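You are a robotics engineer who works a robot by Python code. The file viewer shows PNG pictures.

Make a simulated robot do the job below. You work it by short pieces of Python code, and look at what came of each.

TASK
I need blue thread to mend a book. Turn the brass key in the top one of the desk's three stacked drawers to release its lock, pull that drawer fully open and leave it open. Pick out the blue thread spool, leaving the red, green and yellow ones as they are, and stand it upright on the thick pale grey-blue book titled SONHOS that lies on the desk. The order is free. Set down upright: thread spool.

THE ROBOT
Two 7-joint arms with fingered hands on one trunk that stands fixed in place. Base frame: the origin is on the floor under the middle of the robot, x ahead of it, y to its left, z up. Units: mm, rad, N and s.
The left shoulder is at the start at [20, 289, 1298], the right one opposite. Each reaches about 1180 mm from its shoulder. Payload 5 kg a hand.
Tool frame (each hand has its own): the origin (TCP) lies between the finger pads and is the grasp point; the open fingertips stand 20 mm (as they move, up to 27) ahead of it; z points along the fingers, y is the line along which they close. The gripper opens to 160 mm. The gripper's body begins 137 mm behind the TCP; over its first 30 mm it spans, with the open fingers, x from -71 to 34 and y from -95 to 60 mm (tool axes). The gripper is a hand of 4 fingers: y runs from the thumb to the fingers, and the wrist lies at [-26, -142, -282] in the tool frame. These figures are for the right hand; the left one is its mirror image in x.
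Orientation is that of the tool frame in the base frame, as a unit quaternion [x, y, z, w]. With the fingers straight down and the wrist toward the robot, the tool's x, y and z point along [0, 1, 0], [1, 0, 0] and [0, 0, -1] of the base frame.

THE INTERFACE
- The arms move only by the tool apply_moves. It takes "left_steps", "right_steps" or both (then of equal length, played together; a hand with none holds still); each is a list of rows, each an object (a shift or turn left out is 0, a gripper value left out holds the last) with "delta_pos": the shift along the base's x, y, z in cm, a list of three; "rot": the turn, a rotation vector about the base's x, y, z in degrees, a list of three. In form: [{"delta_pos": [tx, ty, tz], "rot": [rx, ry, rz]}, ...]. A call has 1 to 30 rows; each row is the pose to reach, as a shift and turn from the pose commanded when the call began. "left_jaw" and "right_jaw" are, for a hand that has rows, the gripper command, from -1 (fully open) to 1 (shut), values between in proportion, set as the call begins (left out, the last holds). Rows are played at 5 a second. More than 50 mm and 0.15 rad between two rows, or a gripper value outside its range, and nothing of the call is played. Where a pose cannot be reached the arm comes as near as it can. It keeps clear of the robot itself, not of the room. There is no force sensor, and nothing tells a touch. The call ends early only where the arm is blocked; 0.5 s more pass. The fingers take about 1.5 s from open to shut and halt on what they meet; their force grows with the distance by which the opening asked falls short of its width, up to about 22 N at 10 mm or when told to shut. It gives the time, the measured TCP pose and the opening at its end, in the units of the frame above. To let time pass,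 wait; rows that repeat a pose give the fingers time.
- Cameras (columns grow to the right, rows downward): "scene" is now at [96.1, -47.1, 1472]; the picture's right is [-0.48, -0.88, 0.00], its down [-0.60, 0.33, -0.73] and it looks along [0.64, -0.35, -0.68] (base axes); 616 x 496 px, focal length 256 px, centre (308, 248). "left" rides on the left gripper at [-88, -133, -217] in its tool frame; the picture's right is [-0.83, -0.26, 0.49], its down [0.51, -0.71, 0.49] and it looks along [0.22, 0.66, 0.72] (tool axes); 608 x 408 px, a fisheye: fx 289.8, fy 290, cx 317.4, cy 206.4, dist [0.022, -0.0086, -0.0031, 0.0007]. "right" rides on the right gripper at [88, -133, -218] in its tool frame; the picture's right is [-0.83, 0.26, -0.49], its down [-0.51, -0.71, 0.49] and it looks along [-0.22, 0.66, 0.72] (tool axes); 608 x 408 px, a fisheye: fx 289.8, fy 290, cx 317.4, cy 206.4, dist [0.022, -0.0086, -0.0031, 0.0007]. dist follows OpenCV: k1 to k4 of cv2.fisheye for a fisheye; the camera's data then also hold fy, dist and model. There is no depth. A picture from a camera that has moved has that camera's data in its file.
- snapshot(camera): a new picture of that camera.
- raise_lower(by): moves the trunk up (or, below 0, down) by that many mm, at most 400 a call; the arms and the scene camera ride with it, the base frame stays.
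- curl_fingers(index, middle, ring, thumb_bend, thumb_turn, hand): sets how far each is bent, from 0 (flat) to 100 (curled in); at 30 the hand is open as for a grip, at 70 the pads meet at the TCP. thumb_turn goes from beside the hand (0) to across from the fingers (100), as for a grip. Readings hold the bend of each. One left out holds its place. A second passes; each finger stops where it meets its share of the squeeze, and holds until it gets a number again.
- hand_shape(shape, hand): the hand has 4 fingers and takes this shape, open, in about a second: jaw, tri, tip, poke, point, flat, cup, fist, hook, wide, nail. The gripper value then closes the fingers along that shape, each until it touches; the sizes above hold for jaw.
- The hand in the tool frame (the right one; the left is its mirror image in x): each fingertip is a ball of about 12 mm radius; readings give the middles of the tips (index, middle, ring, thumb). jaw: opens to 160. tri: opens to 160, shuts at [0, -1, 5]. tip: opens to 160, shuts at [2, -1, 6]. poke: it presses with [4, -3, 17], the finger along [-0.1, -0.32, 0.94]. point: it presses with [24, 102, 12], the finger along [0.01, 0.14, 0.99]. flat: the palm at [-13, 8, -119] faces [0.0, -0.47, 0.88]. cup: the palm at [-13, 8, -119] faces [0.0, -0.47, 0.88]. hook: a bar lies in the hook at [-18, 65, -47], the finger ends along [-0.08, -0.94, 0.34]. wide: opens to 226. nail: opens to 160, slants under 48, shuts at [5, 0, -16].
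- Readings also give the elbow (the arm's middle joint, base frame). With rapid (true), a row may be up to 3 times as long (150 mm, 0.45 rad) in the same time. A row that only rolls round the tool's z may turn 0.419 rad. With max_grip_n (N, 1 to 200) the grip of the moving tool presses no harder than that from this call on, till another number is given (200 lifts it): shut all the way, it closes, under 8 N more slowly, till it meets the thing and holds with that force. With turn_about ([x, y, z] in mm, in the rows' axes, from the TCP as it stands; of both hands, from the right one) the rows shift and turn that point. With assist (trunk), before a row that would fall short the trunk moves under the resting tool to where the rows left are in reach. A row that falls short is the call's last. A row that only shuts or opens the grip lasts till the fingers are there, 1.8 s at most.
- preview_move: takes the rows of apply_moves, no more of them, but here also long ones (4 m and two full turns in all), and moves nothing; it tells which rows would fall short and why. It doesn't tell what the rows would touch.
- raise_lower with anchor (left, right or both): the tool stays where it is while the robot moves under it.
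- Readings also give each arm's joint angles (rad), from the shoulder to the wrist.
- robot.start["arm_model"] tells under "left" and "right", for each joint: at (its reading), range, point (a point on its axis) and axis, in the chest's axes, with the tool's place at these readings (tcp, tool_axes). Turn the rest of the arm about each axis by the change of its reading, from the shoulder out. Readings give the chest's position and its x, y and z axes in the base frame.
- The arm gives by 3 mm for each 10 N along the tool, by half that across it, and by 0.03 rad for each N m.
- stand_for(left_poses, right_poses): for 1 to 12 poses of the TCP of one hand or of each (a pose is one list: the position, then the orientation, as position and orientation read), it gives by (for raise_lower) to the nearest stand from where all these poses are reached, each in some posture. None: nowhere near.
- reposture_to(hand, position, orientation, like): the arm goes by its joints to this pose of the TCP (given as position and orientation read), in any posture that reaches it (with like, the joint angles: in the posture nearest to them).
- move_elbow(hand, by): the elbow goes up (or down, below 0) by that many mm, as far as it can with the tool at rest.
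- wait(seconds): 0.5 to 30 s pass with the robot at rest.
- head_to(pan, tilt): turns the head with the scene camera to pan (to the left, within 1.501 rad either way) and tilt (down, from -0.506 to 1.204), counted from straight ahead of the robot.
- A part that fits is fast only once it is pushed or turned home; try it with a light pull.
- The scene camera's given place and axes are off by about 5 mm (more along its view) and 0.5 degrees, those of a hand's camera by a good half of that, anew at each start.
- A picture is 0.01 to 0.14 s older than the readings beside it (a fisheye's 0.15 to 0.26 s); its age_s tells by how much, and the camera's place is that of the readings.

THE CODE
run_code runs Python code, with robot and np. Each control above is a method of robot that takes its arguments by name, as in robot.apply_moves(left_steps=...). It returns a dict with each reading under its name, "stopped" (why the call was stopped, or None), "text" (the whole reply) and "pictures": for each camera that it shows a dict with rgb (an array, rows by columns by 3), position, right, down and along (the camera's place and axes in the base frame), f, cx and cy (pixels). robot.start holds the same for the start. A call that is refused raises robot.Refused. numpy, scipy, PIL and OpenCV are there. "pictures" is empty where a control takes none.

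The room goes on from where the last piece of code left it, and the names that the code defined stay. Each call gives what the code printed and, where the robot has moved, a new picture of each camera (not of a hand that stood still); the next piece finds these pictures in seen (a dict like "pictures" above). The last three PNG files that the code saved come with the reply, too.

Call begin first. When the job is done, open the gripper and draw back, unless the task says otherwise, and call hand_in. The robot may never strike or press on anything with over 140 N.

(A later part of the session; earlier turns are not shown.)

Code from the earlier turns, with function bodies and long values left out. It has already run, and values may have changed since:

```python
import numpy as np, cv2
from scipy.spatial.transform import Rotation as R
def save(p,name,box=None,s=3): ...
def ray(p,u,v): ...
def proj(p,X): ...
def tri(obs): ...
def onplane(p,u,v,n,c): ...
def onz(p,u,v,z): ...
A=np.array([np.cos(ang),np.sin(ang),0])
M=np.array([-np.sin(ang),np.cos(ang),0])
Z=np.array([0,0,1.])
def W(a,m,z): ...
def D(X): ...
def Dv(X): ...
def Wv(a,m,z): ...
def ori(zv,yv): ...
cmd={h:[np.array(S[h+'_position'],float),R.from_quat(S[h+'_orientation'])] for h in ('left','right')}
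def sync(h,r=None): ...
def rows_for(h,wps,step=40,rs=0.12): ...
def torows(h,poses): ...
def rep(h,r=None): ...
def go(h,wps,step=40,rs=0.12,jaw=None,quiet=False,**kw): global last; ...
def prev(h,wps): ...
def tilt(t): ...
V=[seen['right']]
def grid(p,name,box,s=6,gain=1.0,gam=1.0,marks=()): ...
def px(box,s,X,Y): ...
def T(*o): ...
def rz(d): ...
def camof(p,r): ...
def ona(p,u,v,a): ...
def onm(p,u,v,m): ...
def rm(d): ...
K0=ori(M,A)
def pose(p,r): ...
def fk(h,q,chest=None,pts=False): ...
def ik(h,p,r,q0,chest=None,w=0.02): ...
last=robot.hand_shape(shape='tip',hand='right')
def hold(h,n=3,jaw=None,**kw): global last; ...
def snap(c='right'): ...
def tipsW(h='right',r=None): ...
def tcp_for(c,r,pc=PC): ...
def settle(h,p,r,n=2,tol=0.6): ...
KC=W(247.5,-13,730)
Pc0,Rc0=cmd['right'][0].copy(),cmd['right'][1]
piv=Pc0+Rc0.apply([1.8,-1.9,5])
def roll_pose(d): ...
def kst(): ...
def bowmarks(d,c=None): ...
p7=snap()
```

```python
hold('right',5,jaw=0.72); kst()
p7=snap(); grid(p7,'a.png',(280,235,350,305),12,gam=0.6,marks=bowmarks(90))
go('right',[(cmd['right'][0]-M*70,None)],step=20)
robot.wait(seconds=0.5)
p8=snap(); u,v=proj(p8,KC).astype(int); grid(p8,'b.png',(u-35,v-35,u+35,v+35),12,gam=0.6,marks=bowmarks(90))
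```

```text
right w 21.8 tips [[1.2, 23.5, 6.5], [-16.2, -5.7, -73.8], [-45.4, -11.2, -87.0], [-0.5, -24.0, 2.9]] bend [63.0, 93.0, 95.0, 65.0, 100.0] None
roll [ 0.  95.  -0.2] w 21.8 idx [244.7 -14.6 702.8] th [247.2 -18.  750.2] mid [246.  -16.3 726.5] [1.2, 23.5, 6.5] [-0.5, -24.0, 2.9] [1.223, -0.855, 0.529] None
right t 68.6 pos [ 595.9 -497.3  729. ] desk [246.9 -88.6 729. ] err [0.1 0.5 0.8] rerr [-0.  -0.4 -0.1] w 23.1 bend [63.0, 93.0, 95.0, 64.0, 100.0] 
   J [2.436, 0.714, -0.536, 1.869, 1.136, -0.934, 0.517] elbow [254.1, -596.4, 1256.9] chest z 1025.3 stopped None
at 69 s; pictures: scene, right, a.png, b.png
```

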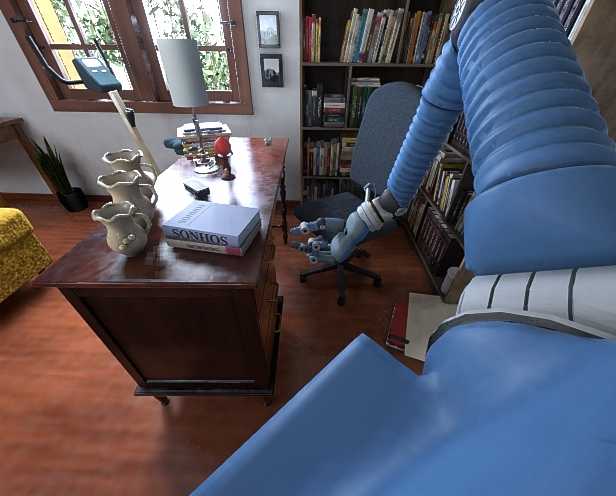

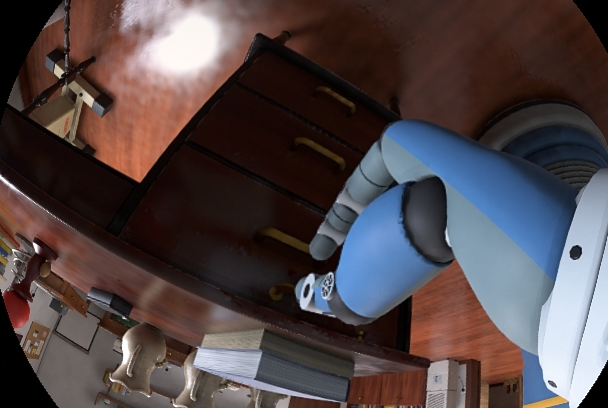

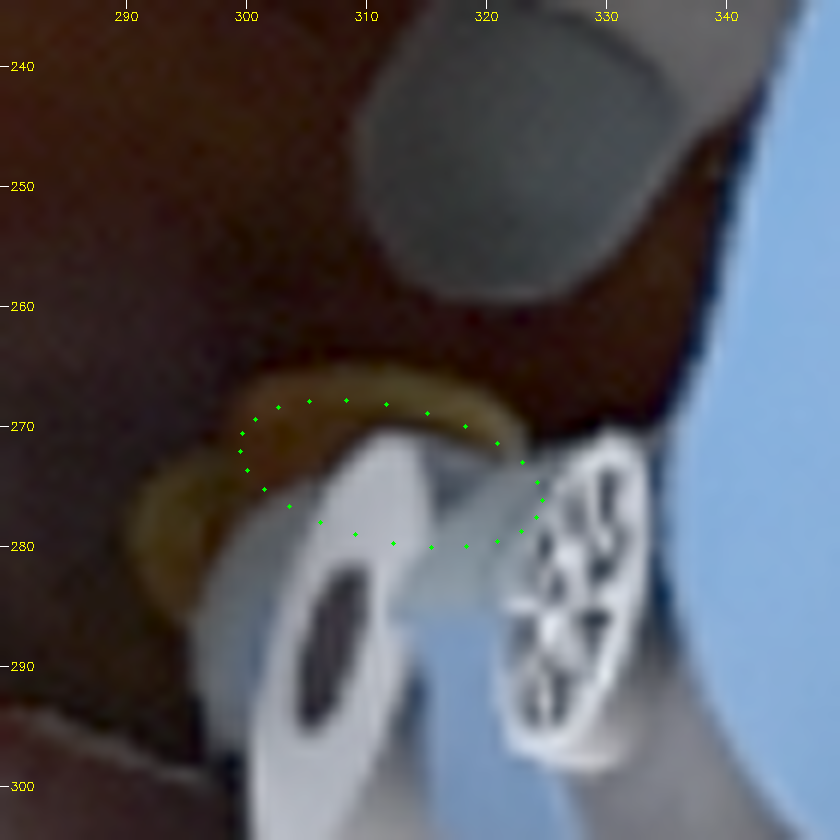

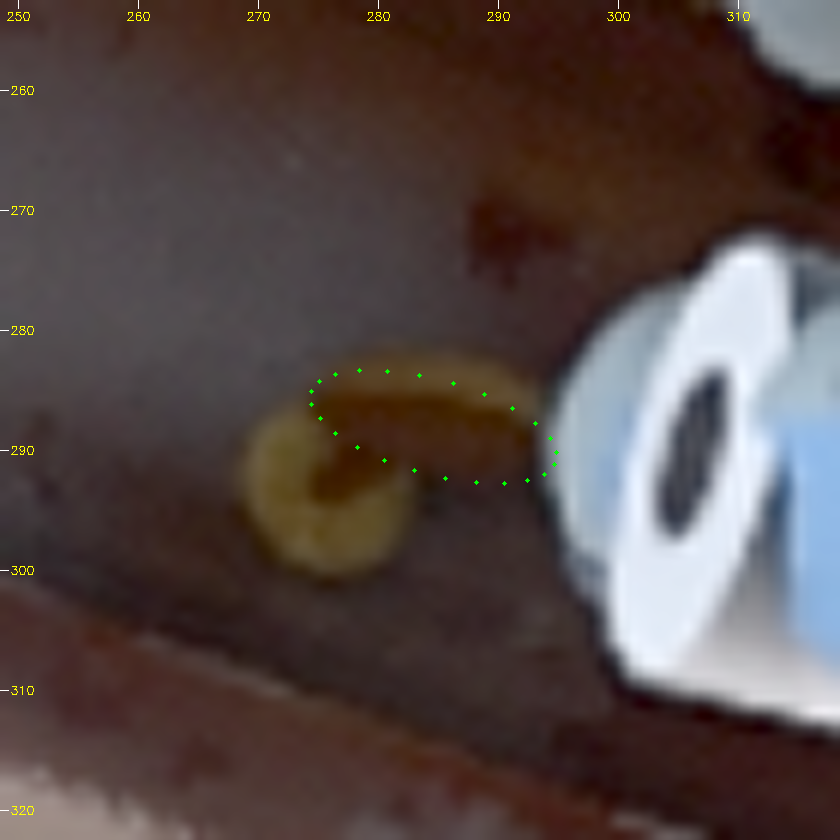

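```python
R85=rm(88)*K0
KC=W(247.5,-13,729.5)
go('right',[(tcp_for(KC,R85,np.array([2,-1.2,5.]))-M*30,R85)],step=20,quiet=True)
go('right',[(tcp_for(KC,R85,np.array([2,-1.2,5.]))-M*0.5,R85)],step=12); kst()
hold('right',6,jaw=1.0,max_grip_n=14); kst()
Pc0,Rc0=cmd['right'][0].copy(),cmd['right'][1]
piv=Pc0+Rc0.apply([2,-1.2,5])
for d in (8,16,24,30):
    go('right',[roll_pose(d)],rs=0.06,quiet=True); kst()
    if last['stopped']: break
hold('right',5,jaw=0.74); kst()
go('right',[(cmd['right'][0]-M*70,None)],step=20)
robot.wait(seconds=0.5)
p9=snap(); u,v=proj(p9,KC).astype(int)
grid(p9,'a.png',(u-25,v-25,u+25,v+25),12,gam=0.6,marks=bowmarks(90))
grid(p9,'b.png',(u-25,v-25,u+25,v+25),12,gam=0.6,marks=bowmarks(105))
```

```text
right t 71.4 pos [ 636.6 -453.   728.1] desk [246.4 -28.4 728.1] err [  0.8 -10.   -0.1] rerr [ 0.6 -0.5 -0.5] w 23.4 bend [63.0, 93.0, 95.0, 64.0, 100.0] 
   J [2.421, 0.737, -0.38, 1.927, 1.295, -0.747, 0.319] elbow [259.4, -598.7, 1253.4] chest z 1028.4 stopped None
roll [ 0.9 87.5  0. ] w 23.4 idx [248.7 -21.7 704.7] th [244.3 -24.7 754.1] mid [246.5 -23.2 729.4] [1.2, 23.5, 6.5] [-1.0, -26.0, 4.0] [1.295, -0.747, 0.319] None
right w 2.2 tips [[4.2, 10.4, 5.8], [-15.2, -6.3, -91.2], [-45.4, -9.7, -101.3], [-0.1, -13.4, 3.7]] bend [70.0, 100.0, 100.0, 70.0, 100.0] None
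roll [-0.  87.6 -0.4] w 2.2 idx [250.7 -13.2 717.7] th [245.4 -15.2 741.3] mid [248.  -14.2 729.5] [4.2, 10.4, 5.8] [-0.1, -13.4, 3.7] [1.3, -0.733, 0.33] None
roll [-0.2 95.6 -0.4] w 2.2 idx [249.2 -13.1 717.2] th [245.9 -15.1 741.2] mid [247.5 -14.1 729.2] [4.2, 10.4, 5.8] [-1.4, -13.2, 3.6] [1.208, -0.843, 0.557] None
roll [ -0.2 103.6  -0.6] w 1.9 idx [247.4 -13.2 717. ] th [247.5 -15.2 741.2] mid [247.5 -14.2 729.1] [4.2, 10.4, 5.8] [-1.4, -13.2, 3.6] [1.136, -0.951, 0.744] None
roll [ -0.2 111.4  -0.5] w 1.9 idx [246.3 -13.  717. ] th [249.7 -15.1 741.1] mid [248.  -14.  729.1] [4.2, 10.4, 5.8] [-1.4, -13.2, 3.6] [1.089, -1.068, 0.911] None
roll [  0.2 117.4  -0.8] w 2.1 idx [245.3 -13.2 717.2] th [250.  -15.  740.6] mid [247.7 -14.1 728.9] [4.2, 10.4, 5.8] [-2.4, -12.5, 3.8] [1.059, -1.143, 1.026] None
right w 22.3 tips [[2.8, 22.7, 7.1], [-16.5, -5.9, -73.5], [-45.9, -10.8, -86.9], [-0.4, -23.1, 3.9]] bend [64.0, 93.0, 95.0, 65.0, 100.0] None
roll [ -0.  117.6  -0.6] w 22.3 idx [234.9 -13.1 704.4] th [253.3 -16.  746.5] mid [244.1 -14.6 725.5] [2.8, 22.7, 7.1] [-0.4, -23.1, 3.9] [1.056, -1.147, 1.023] None
right t 81.7 pos [ 595.4 -496.2  729.6] desk [245.8 -88.1 729.6] err [0.6 0.4 0.2] rerr [-0.2 -0.3 -0.4] w 21.1 bend [64.0, 93.0, 95.0, 65.0, 100.0] 
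   J [2.302, 0.663, -0.525, 1.7, 0.995, -1.225, 0.986] elbow [293.9, -579.0, 1233.4] chest z 1027.0 stopped None
at 82 s; pictures: scene, right, a.png, b.png
```

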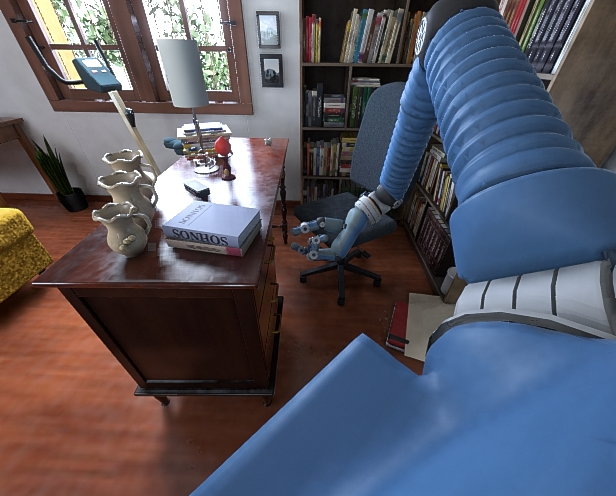

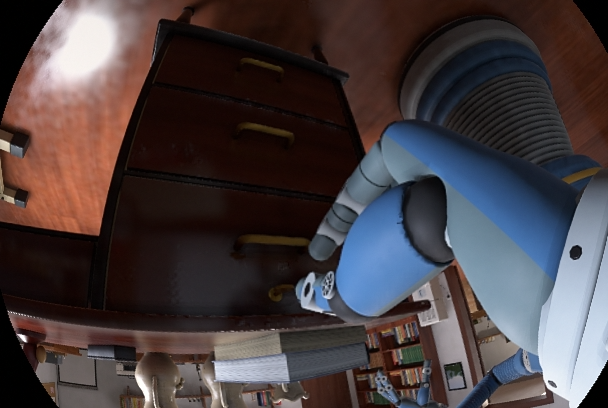

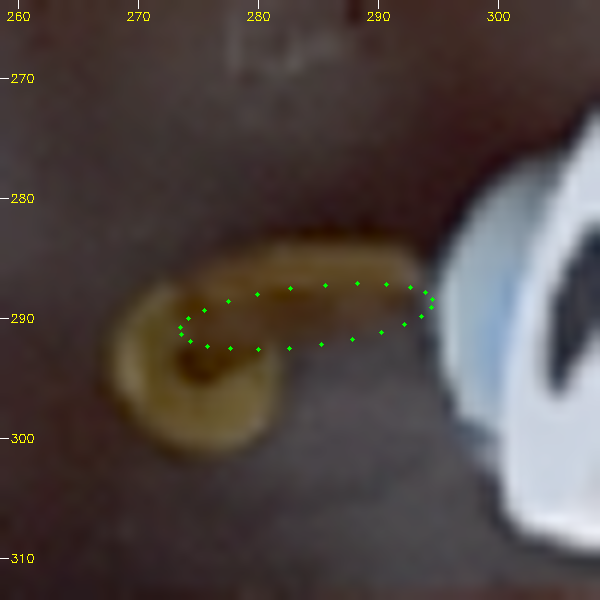

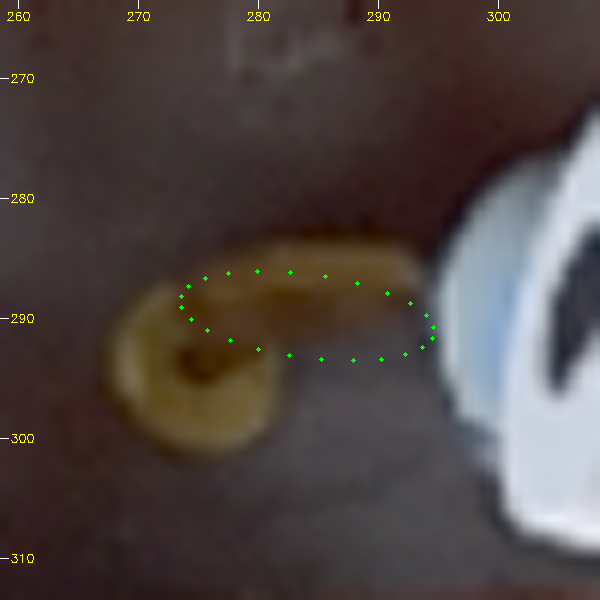

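```python
go('right',[(W(200,-120,760),rm(90)*K0)],step=25)
robot.wait(seconds=0.5)
p10=snap(); u,v=proj(p10,W(247,-10,671)).astype(int); b10=(u-55,v-45,u+55,v+45); print(b10)
def hm(m,z): return [W(a,m,z) for a in range(204,295,10)]
grid(p10,'a.png',b10,9,gam=0.55,marks=hm(-15,671)+[W(204,15,671),W(291,15,671)])
grid(V[1],'b.png',(220,150,310,220),9,gam=0.55,marks=hm(-15,671)+[W(204,15,671),W(291,15,671)])
```

```text
right t 83.8 pos [ 539.5 -486.6  761.5] desk [ 198.4 -119.3  761.5] err [-1.6  0.7  1.5] rerr [-0.1 -0.5 -0.5] w 21.2 bend [64.0, 93.0, 95.0, 65.0, 100.0] 
   J [2.644, 0.726, -0.682, 2.063, 1.159, -0.846, 0.33] elbow [194.9, -603.2, 1295.7] chest z 1026.1 stopped None
(np.int64(212), np.int64(177), np.int64(322), np.int64(267))
at 84 s; pictures: scene, right, a.png, b.png
```

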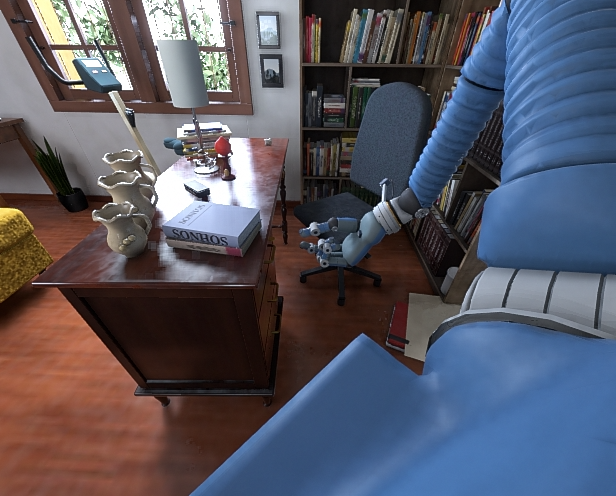

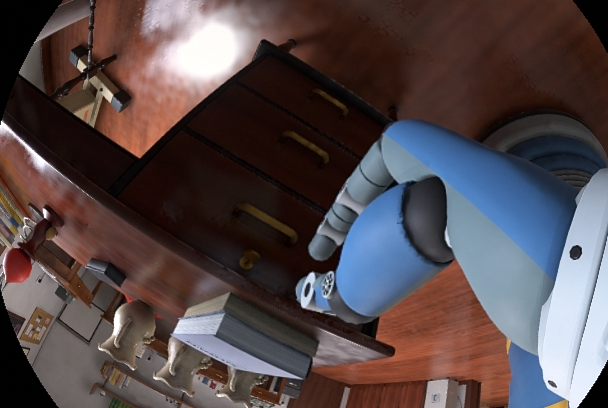

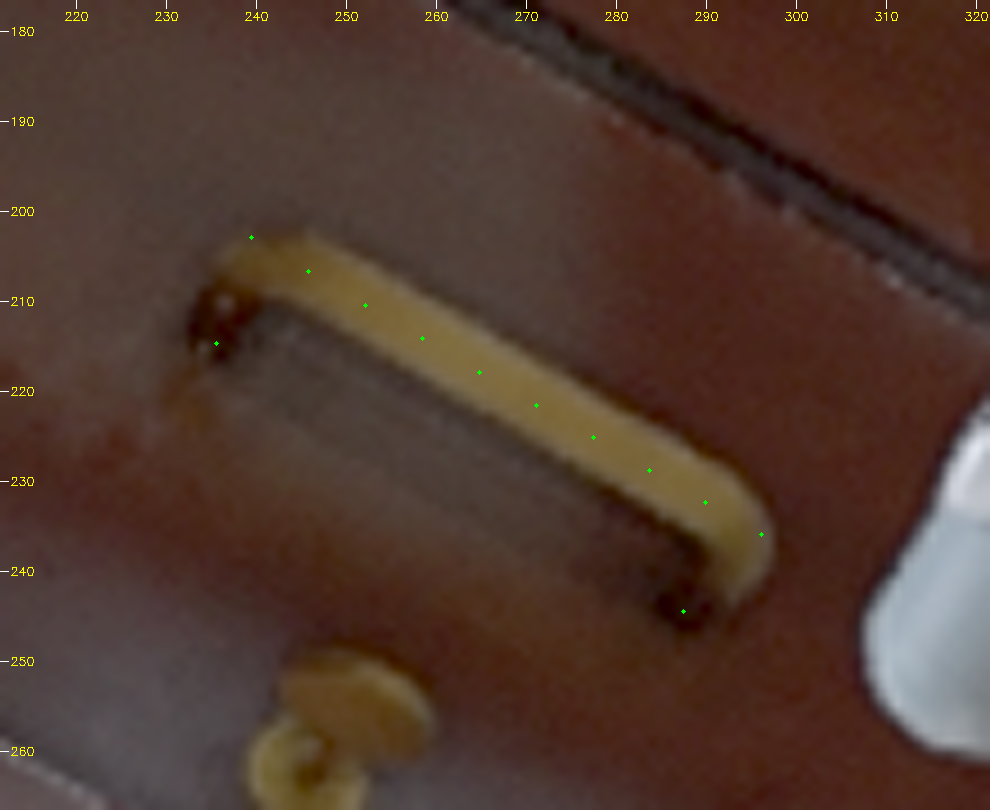

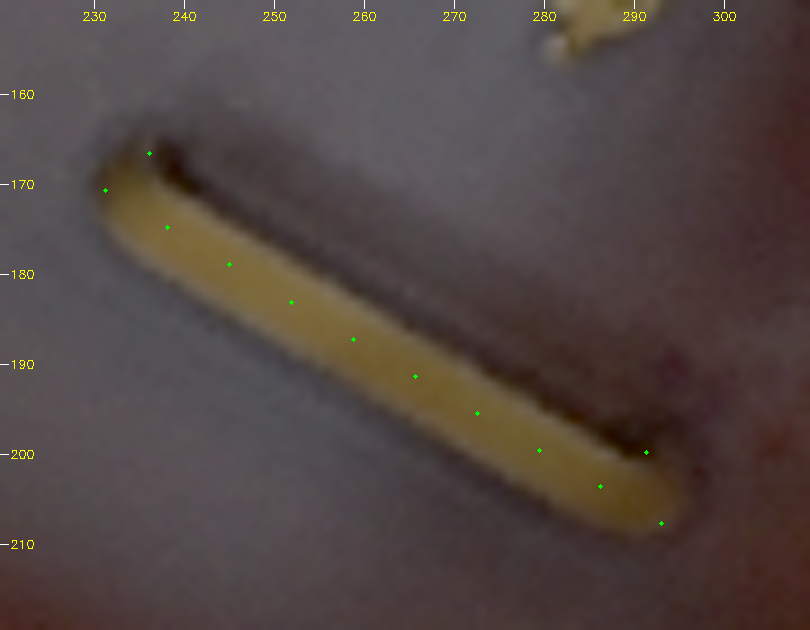

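```python
def ra(d): return R.from_rotvec(A*np.radians(d))
H0=ra(12)*rm(90)*K0
print(Dv(H0.apply([0,0,1])),Dv(H0.apply([0,1,0])),Dv(H0.apply([1,0,0])))
go('right',[(W(247,-140,675),H0)],step=25)
last=robot.hand_shape(shape='tri',hand='right'); print(last['right_fingertips'])
hold('right',10,jaw=0.66,max_grip_n=200)
hold('right',2)
prev('right',[(W(247,m,672),H0) for m in (-10,-100,-200,-300,-350,-400,-450)])
```

```text
[-0.     0.978  0.208] [-0.     0.208 -0.978] [ 1.  0. -0.]
right t 86.1 pos [ 560.3 -534.   675.6] desk [ 245.9 -139.7  675.6] err [-1.1  0.3  0.6] rerr [-0.4  0.  -0.4] w 21.1 bend [64.0, 93.0, 95.0, 65.0, 100.0] 
   J [2.332, 1.059, -0.429, 1.745, 1.061, -0.977, 0.3] elbow [190.6, -683.7, 1149.7] chest z 1028.6 stopped None
[[13.8, 87.1, 7.3], [-15.5, 80.5, 7.2], [-45.9, -10.8, -86.9], [0.9, -90.4, 3.1]]
right w 25.7 tips [[15.3, 26.3, 7.5], [-15.4, 26.4, 5.9], [-45.9, -10.8, -86.9], [-0.8, -27.5, 3.9]] bend [63.0, 64.0, 95.0, 64.0, 100.0] None
right w 25.7 tips [[15.3, 26.3, 7.5], [-15.4, 26.4, 5.9], [-45.9, -10.8, -86.9], [-0.8, -27.5, 3.9]] bend [63.0, 64.0, 95.0, 64.0, 100.0] None
every row is in reach
right fingertips at the last pose, as now bent (base frame): [[368.0, -762.0, 648.0], [345.0, -741.0, 648.0], [256.0, -793.0, 664.0], [348.0, -761.0, 700.0]]
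at 92 s; pictures: scene, right
```

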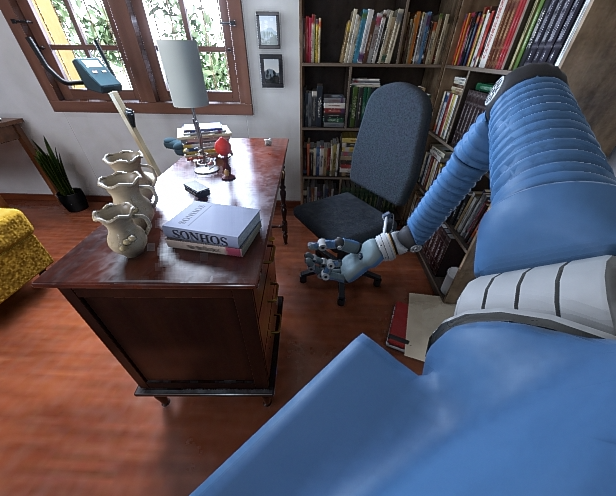

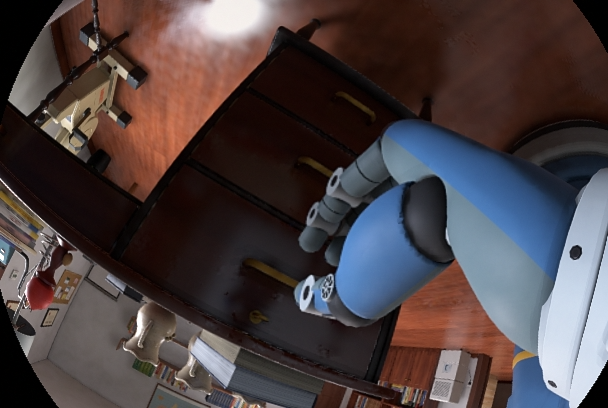

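```python
go('right',[(W(248,-50,671),H0)],step=20)
go('right',[(W(248,-12.5,671),H0)],step=8)
robot.wait(seconds=0.5); hold('right',1)
print([D(t) for t in tipsW()])
p11=snap(); grid(p11,'a.png',(260,210,370,320),8,gam=0.6,marks=hm(-15.5,671))
```

```text
right t 93.6 pos [ 621.1 -468.   671.1] desk [245.3 -50.  671.1] err [-2.7  0.   0.1] rerr [-0.  -0.  -0.3] w 25.7 bend [63.0, 64.0, 95.0, 64.0, 100.0] 
   J [2.208, 1.03, -0.185, 1.777, 1.148, -0.831, 0.279] elbow [221.6, -675.9, 1134.2] chest z 1028.5 stopped None
right t 95.9 pos [ 646.4 -441.9  671.6] desk [246.  -13.6 671.6] err [-2.  -1.1  0.6] rerr [-0.5 -0.  -0.2] w 25.7 bend [63.0, 64.0, 95.0, 64.0, 100.0] 
   J [2.155, 1.002, -0.091, 1.777, 1.19, -0.78, 0.274] elbow [238.6, -666.1, 1129.8] chest z 1028.1 stopped None
right w 25.7 tips [[15.3, 26.3, 7.5], [-15.4, 26.4, 5.9], [-45.9, -10.8, -86.9], [-0.8, -27.5, 3.9]] bend [63.0, 64.0, 95.0, 64.0, 100.0] None
[array([261. ,  -0.9, 647.2]), array([230.3,  -2.3, 646.8]), array([ 199.4, -100.5,  664.7]), array([244.8, -15.1, 699.2])]
at 97 s; pictures: scene, right, a.png
```

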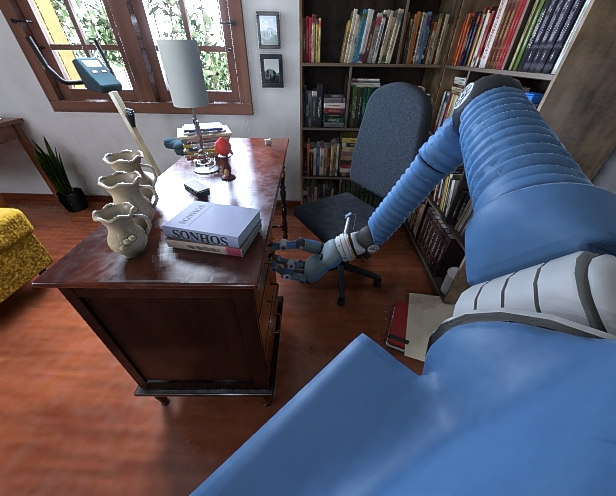

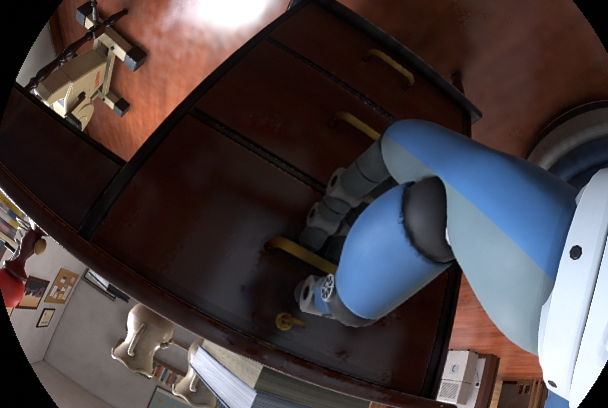

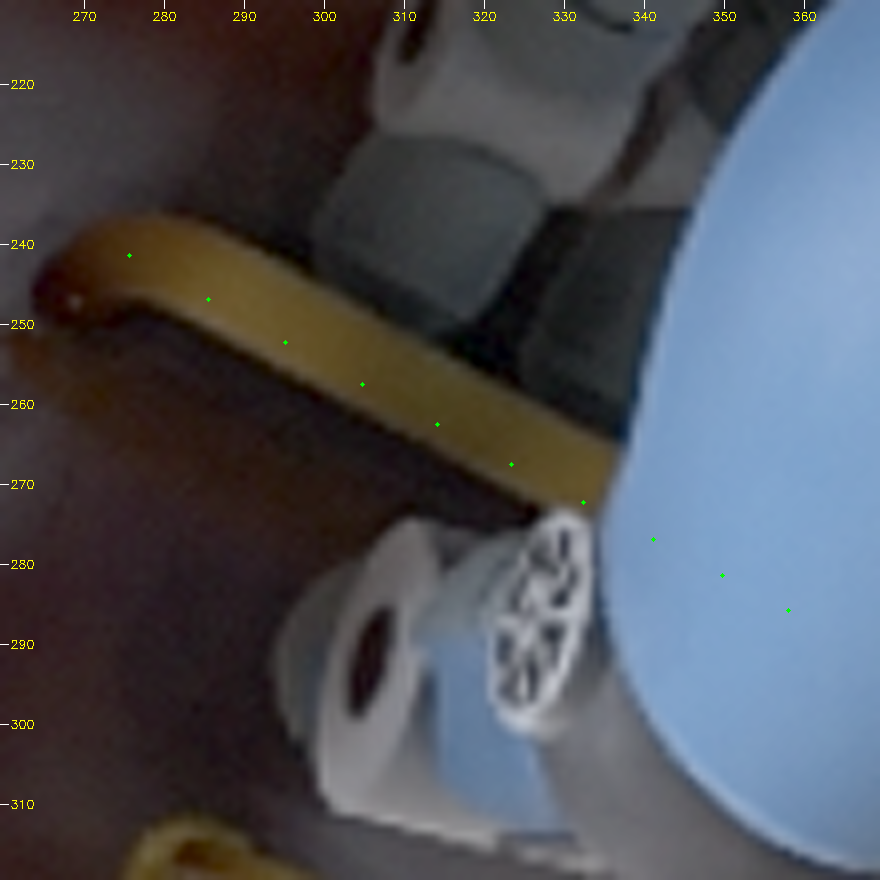

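```python
go('right',[(cmd['right'][0]+M*2+A*1.5-Z*1.0,None)],quiet=True)
hold('right',6,jaw=1.0); print([D(t) for t in tipsW()])
for i in range(3):
    go('right',[(cmd['right'][0]-M*7,None)],step=4,quiet=True)
    print(D(last['right_position']),Dv(np.array(last['right_position'])-cmd['right'][0]).round(1),last['right_width'],last['right_fingertips'],last['stopped'])
p11=snap(); grid(p11,'a.png',(260,210,370,320),8,gam=0.6)
```

```text
right w 2.7 tips [[14.9, 9.8, 6.0], [-14.8, 10.2, 4.0], [-44.7, -8.5, -103.2], [1.3, -11.3, 2.6]] bend [70.0, 71.0, 100.0, 69.0, 100.0] None
[array([262.8,  -1.8, 662.8]), array([233.1,  -3.6, 661.9]), array([ 202.8, -112.2,  658.1]), array([249.2,  -9.5, 682.7])]
[247.1 -15.  670.9] [-2.4  2.5  0.9] 3.0 [[14.9, 9.8, 6.0], [-14.8, 10.2, 4.0], [-44.2, -7.4, -102.6], [1.3, -11.3, 2.6]] None
[248.4 -22.1 669.3] [-1.1  2.4 -0.7] 2.3 [[14.9, 9.8, 6.0], [-16.3, 10.1, 4.7], [-44.2, -7.4, -102.6], [1.3, -11.3, 2.6]] None
[247.9 -32.  671.4] [-1.6 -0.5  1.4] 0.9 [[15.0, 10.9, 6.2], [-16.0, 10.3, 5.2], [-44.2, -7.4, -102.6], [-0.4, -10.9, 4.1]] None
at 102 s; pictures: scene, right, a.png
```

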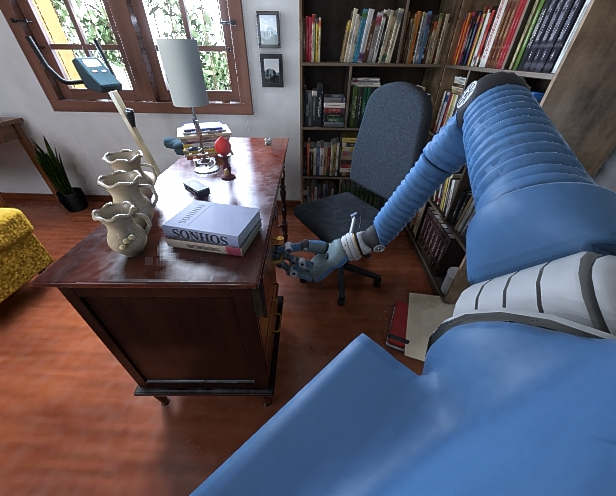

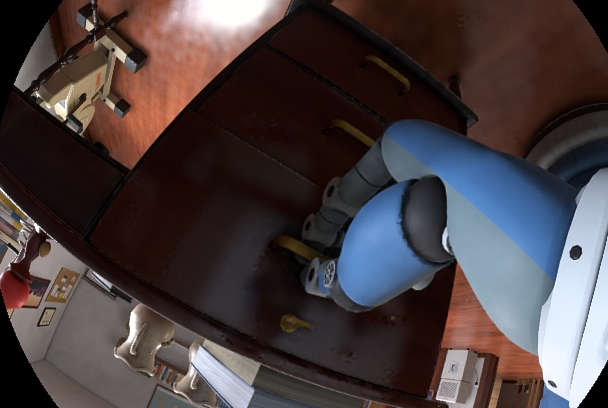

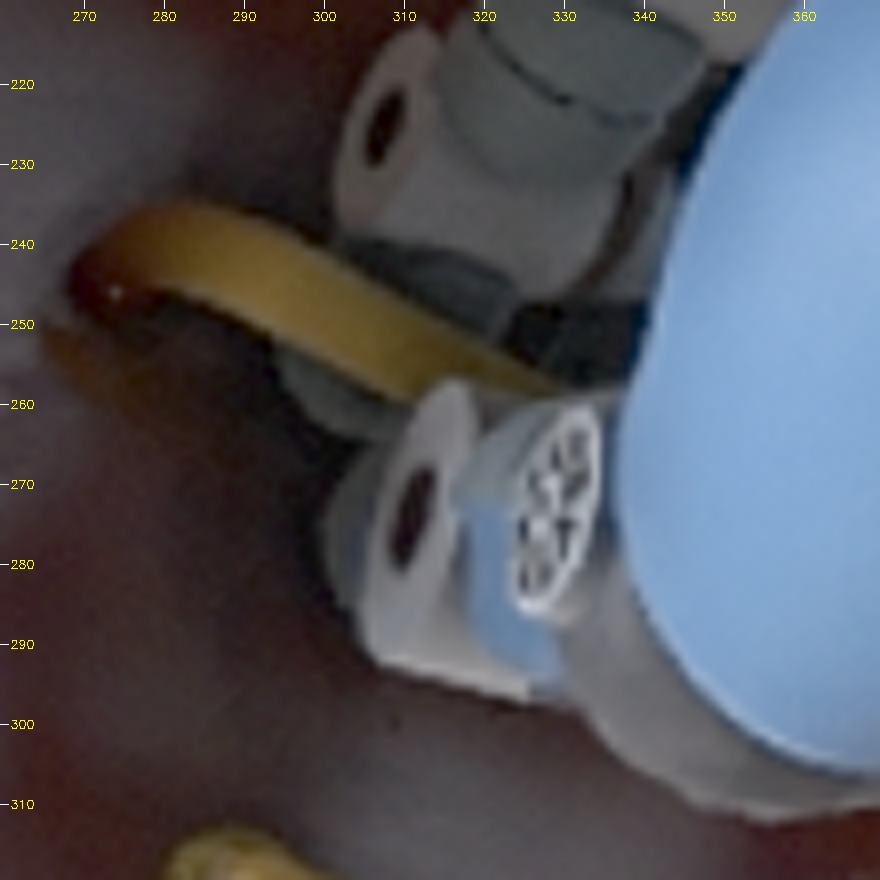

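```python
def pull(dist,v=7):
    p0=cmd['right'][0].copy(); s=[]; x=0; k=0
    while x<dist-1e-6:
        k+=1; st=min(v,1.5*k,max(1.5,np.sqrt(2*1.5*(dist-x)))); x=min(dist,x+st); s.append(x)
    go('right',[(p0-M*x,None) for x in s],quiet=True)
    print(len(s),D(last['right_position']),Dv(np.array(last['right_position'])-cmd['right'][0]).round(1),last['right_width'],last['right_fingertips'],last['stopped'])
pull(150)
```

```text
25 [ 248.5 -181.4  670.3] [-1.   0.1  0.3] 0.6 [[15.0, 10.9, 6.2], [-16.0, 10.3, 5.2], [-44.2, -7.4, -102.6], [0.7, -10.8, 3.8]] None
at 108 s; pictures: scene, right
```

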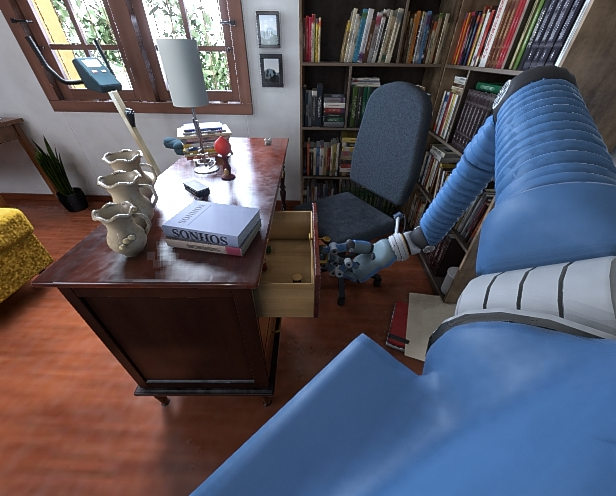

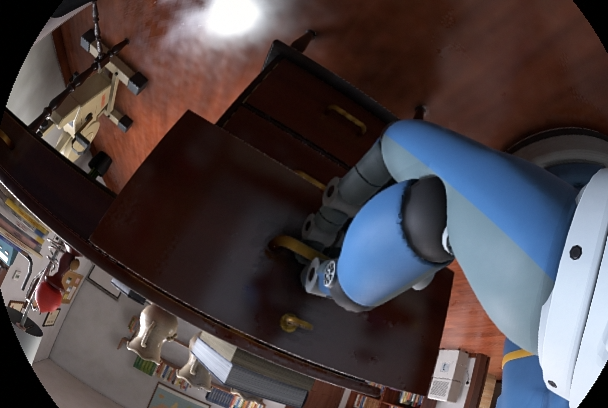

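```python
for i in range(14):
    pull(15,v=5)
    e=Dv(np.array(last['right_position'])-cmd['right'][0])[1]
    if e>3.5 or last['stopped'] or last['right_width']>4: break
p11=snap(); grid(p11,'a.png',(260,210,370,320),8,gam=0.6)
```

```text
5 [ 248.9 -195.2  671.9] [-0.6  1.3  1.9] 0.6 [[15.0, 10.9, 6.2], [-16.0, 10.3, 5.2], [-44.2, -7.4, -102.6], [0.2, -10.6, 4.1]] None
5 [ 249.7 -211.   670.9] [0.2 0.5 0.9] 0.6 [[15.0, 10.9, 6.2], [-16.0, 10.3, 5.2], [-44.2, -7.4, -102.6], [0.3, -9.4, 4.6]] None
5 [ 249.6 -224.9  671.4] [0.1 1.6 1.4] 0.6 [[15.0, 10.9, 6.2], [-16.0, 10.3, 5.2], [-44.2, -7.4, -102.6], [0.3, -9.4, 4.6]] None
5 [ 249.9 -240.2  671.1] [0.4 1.3 1.1] 0.4 [[16.1, 9.3, 5.7], [-16.0, 10.3, 5.2], [-44.2, -7.4, -102.6], [-0.3, -9.4, 3.0]] None
5 [ 249.2 -253.5  670.7] [-0.3  3.   0.7] 0.4 [[16.1, 9.3, 5.7], [-16.0, 10.3, 5.2], [-44.2, -7.4, -102.6], [-0.6, -10.4, 3.2]] None
5 [ 248.5 -270.4  670.7] [-1.   1.2  0.7] 0.4 [[16.1, 9.3, 5.7], [-16.0, 10.3, 5.2], [-44.2, -7.4, -102.6], [-0.6, -10.4, 3.2]] None
5 [ 250.3 -285.1  671.4] [0.8 1.4 1.4] 0.3 [[16.1, 9.3, 5.7], [-14.4, 10.7, 4.7], [-44.2, -7.4, -102.6], [-0.6, -10.4, 3.2]] None
5 [ 249.9 -301.9  671.1] [ 0.4 -0.4  1.1] 0.4 [[16.1, 9.3, 5.7], [-14.4, 10.7, 4.7], [-44.2, -7.4, -102.6], [-0.6, -10.4, 3.2]] None
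5 [ 250.2 -315.1  670.8] [0.7 1.4 0.8] 0.4 [[16.1, 9.3, 5.7], [-14.4, 10.7, 4.7], [-44.2, -7.4, -102.6], [-0.6, -10.4, 3.2]] None
5 [ 249.9 -321.8  674.2] [0.4 9.7 4.2] 0.4 [[16.2, 12.6, 6.9], [-15.6, 13.4, 6.3], [-44.2, -7.4, -102.6], [0.4, -8.4, 3.4]] None
at 121 s; pictures: scene, right, a.png
```

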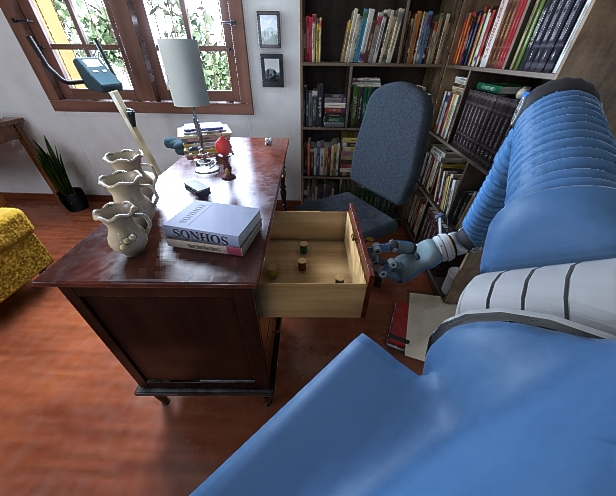

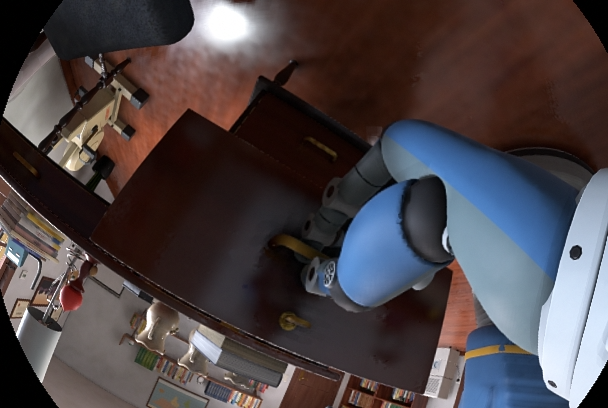

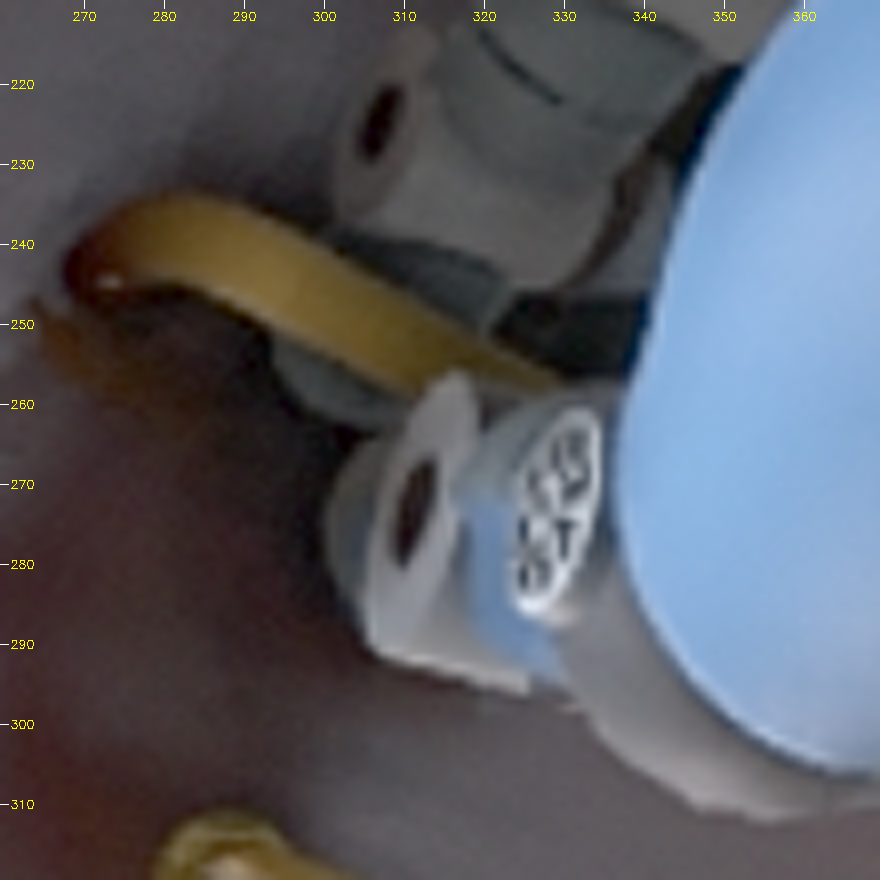

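```python
sc_open=seen['scene']; p_open=p11
go('right',[(cmd['right'][0]+M*6,None)],step=3)
hold('right',5,jaw=0.66); rep('right')
go('right',[(cmd['right'][0]-M*60,None)],step=10)
robot.wait(seconds=0.5)
p12=snap(); s4=snap('scene')
grid(s4,'a.png',(245,195,395,325),7,gam=0.7)
u,v=proj(p12,W(247,-320,690)).astype(int); b12=(u-55,v-55,u+55,v+55)
grid(p12,'b.png',b12,8,gam=0.55,marks=hm(-15.5-305,671)+[W(247.3,15.5-305,730)])
```

```text
right t 121.6 pos [ 439.3 -668.7  672. ] desk [ 249.5 -320.8  672. ] err [-0.   4.7  2. ] rerr [ 0.2 -0.1 -0.3] w 0.8 bend [69.0, 70.0, 100.0, 70.0, 100.0] 
   J [2.405, 1.15, -0.763, 1.524, 0.941, -1.312, 0.325] elbow [146.2, -705.8, 1129.4] chest z 1025.8 stopped None
right w 26.2 tips [[14.6, 26.2, 6.9], [-15.1, 26.1, 6.1], [-45.7, -11.4, -87.1], [0.4, -27.0, 5.2]] bend [63.0, 63.0, 95.0, 63.0, 100.0] None
right t 123.5 pos [ 435.6 -673.2  669.3] desk [ 249.9 -326.6  669.3] err [ 0.4 -1.1 -0.7] rerr [ 0.1 -0.3 -0.3] w 26.2 bend [63.0, 63.0, 95.0, 63.0, 100.0] 
   J [2.405, 1.154, -0.768, 1.517, 0.939, -1.316, 0.321] elbow [148.1, -710.1, 1127.1] chest z 1025.7 stopped None
right t 125.2 pos [ 395.6 -717.1  669.2] desk [ 250.6 -386.   669.2] err [ 1.1 -0.5 -0.8] rerr [-0.1 -0.2 -0.2] w 26.2 bend [63.0, 63.0, 95.0, 64.0, 100.0] 
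   J [2.4, 1.197, -0.843, 1.407, 0.915, -1.426, 0.337] elbow [129.6, -715.8, 1112.6] chest z 1025.7 stopped None
at 126 s; pictures: scene, right, a.png, b.png
```

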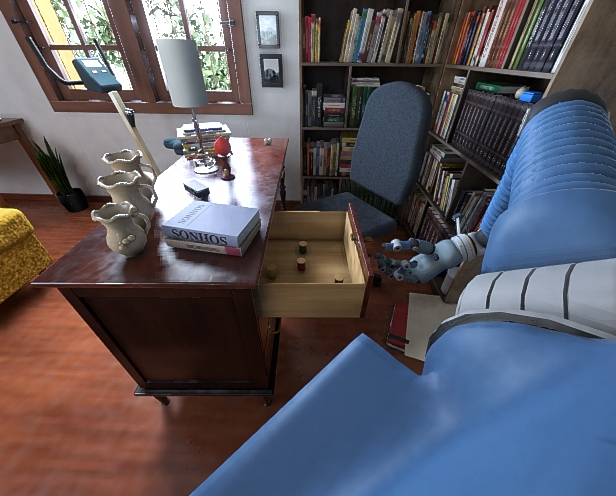

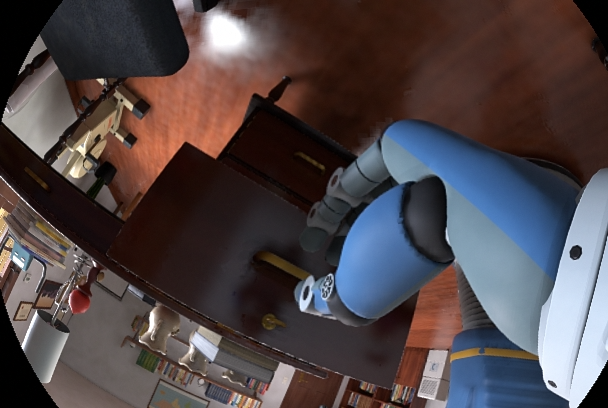

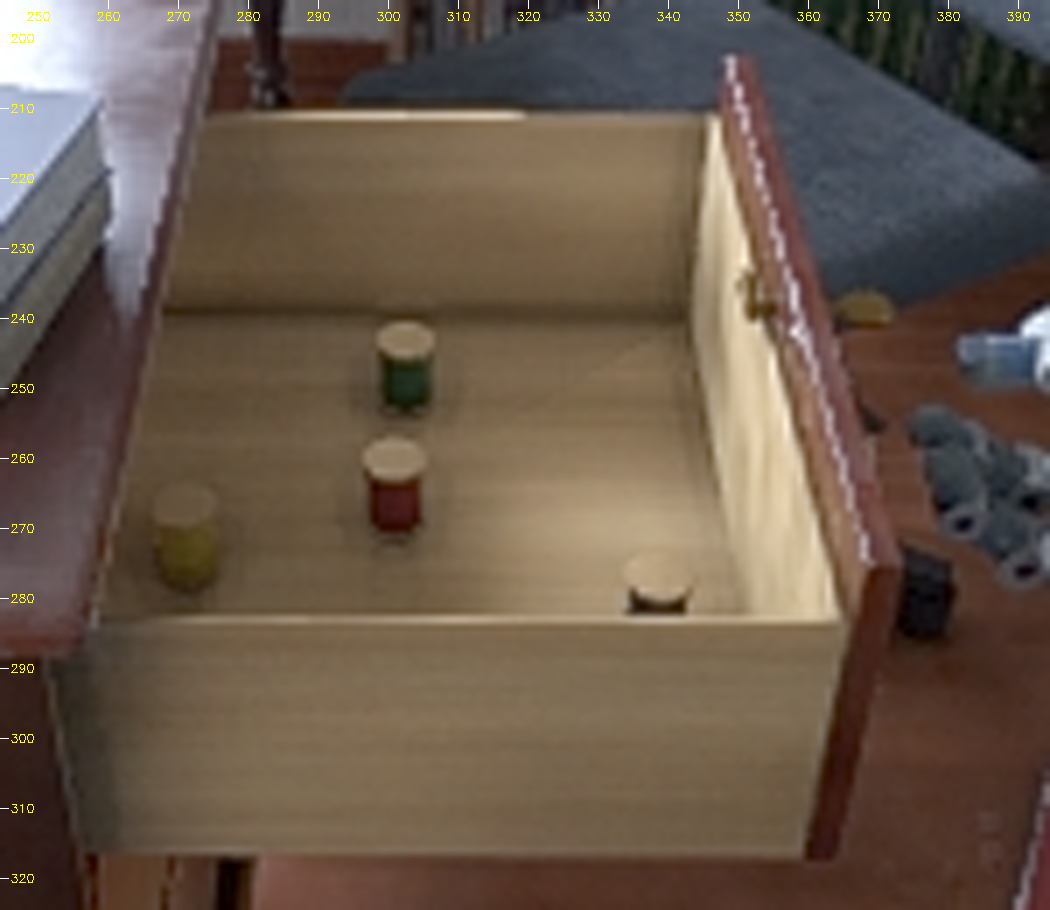

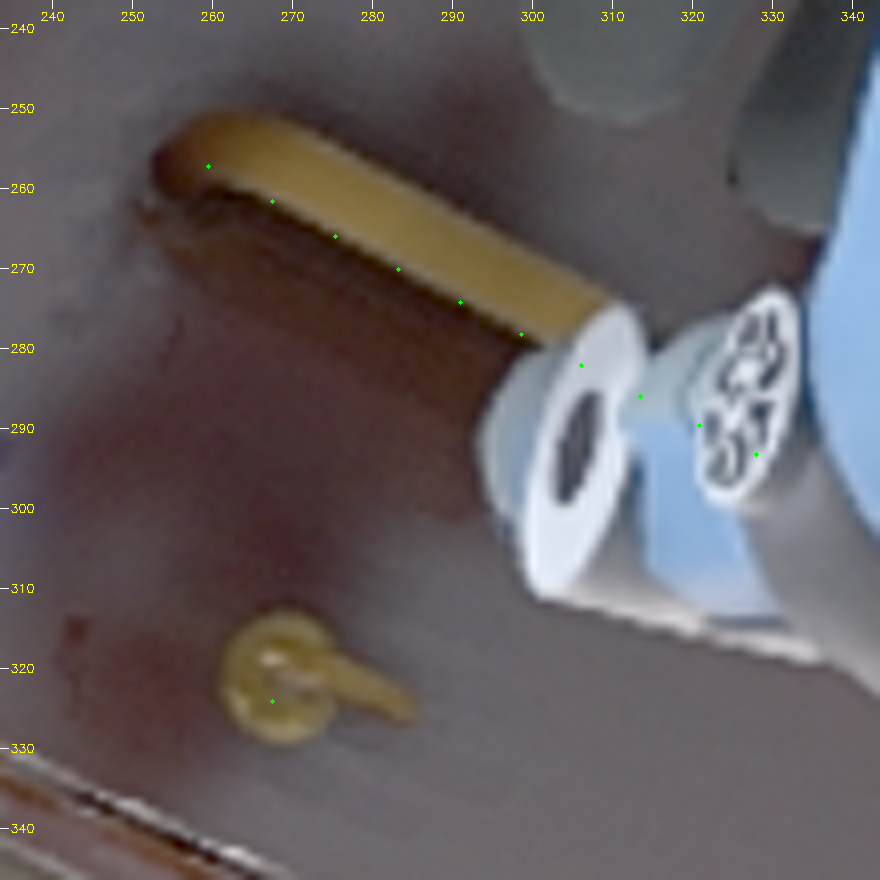

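```python
bs=(245,195,395,325)
for n,(X,Y) in dict(blue=(657,575),red=(394,457),green=(405,340),yellow=(185,503)).items():
    print(n,[D(onz(s4,*px(bs,7,X,Y),z)) for z in (620,640)])
print(D(onz(s4,*px(bs,7,835,622),725)),D(onz(s4,*px(bs,7,715,117),725)),D(onz(s4,*px(bs,7,868,565),745)))
DN=ori(-Z,A)   # fingers down, thumb toward the robot
print(Dv(DN.apply([1,0,0])))
prev('right',[(W(250,-390,880),H0),(W(220,-250,900),DN)])
for p_,r_ in rows_for('right',[(W(250,-390,880),H0),(W(220,-250,900),DN)],step=80,rs=0.3):
    print(D(p_),D(p_+r_.apply([-26,-142,-282])),D(camof(p_,r_)))
```

```text
blue [array([ 185.5, -225.5,  620. ]), array([ 164.7, -222. ,  640. ])]
red [array([271.7, -99.8, 620. ]), array([ 248. , -100.6,  640. ])]
green [array([ 372.1, -103.7,  620. ]), array([ 345. , -104.4,  640. ])]
yellow [array([236.5,   2.7, 620. ]), array([213.9,  -1.6, 640. ])]
[  50.9 -271.9  725. ] [ 435.  -273.3  725. ] [  60.9 -283.2  745. ]
[-0.  1.  0.]
every row is in reach
right fingertips at the last pose, as now bent (base frame): [[495.0, -603.0, 893.0], [475.0, -625.0, 894.0], [427.0, -622.0, 987.0], [446.0, -578.0, 895.0]]
[ 249.7 -387.   740. ] [ 223.7 -692.4  820.3] [ 337.7 -627.9  824.8]
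[ 249.8 -388.5  810. ] [ 223.8 -693.9  890.3] [ 337.8 -629.4  894.8]
[ 250. -390.  880.] [ 224.  -695.4  960.3] [ 338.  -630.9  964.8]
[ 246.3 -372.5  882.5] [ 243.6 -661.9 1011.3] [ 346.2 -581.1 1021.9]
[ 242.5 -355.   885. ] [ 252.  -617.8 1061.7] [ 340.4 -521.8 1073.5]
[ 238.8 -337.5  887.5] [ 248.3 -565.  1107.8] [ 320.8 -456.1 1115.9]
[ 235. -320.  890.] [ 232.4 -506.2 1146.3] [ 288.5 -387.7 1145.9]
[ 231.3 -302.5  892.5] [ 205.3 -444.6 1174.5] [ 245.7 -320.6 1161.6]
[ 227.5 -285.   895. ] [ 168.8 -383.5 1190.3] [ 195.4 -258.4 1161.9]
[ 223.8 -267.5  897.5] [ 125.3 -326.3 1192.8] [ 141.3 -204.6 1146.9]
[ 220. -250.  900.] [  78. -276. 1182.] [  87. -162. 1118.]
at 126 s; pictures: scene
```

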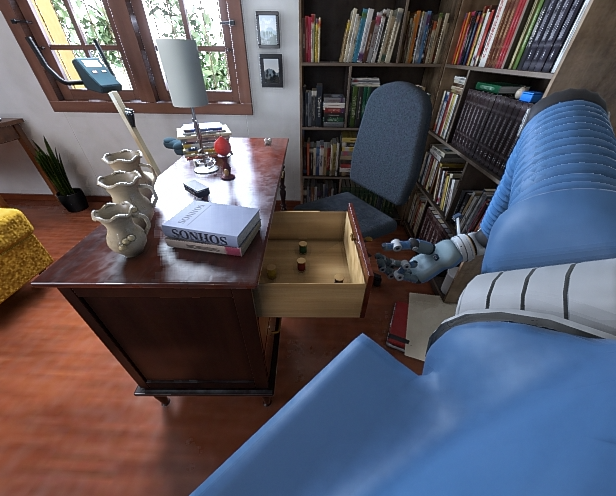

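```python
last=robot.raise_lower(by=220); sync('right'); sync('left'); rep('right')
prev('right',[(W(230,-290,890),DN)])
```

```text
right t 129.2 pos [ 396.4 -717.1  889.2] desk [ 251.2 -385.4  889.2] err [0. 0. 0.] rerr [0. 0. 0.] w 26.1 bend [63.0, 63.0, 95.0, 64.0, 100.0] 
   J [2.37, 1.196, -0.831, 1.403, 0.929, -1.435, 0.328] elbow [137.5, -711.0, 1330.8] chest z 1247.3 stopped None
every row is in reach
right fingertips at the last pose, as now bent (base frame): [[475.0, -638.0, 884.0], [454.0, -660.0, 885.0], [407.0, -657.0, 978.0], [426.0, -613.0, 886.0]]
at 129 s; pictures: scene, right, left
```

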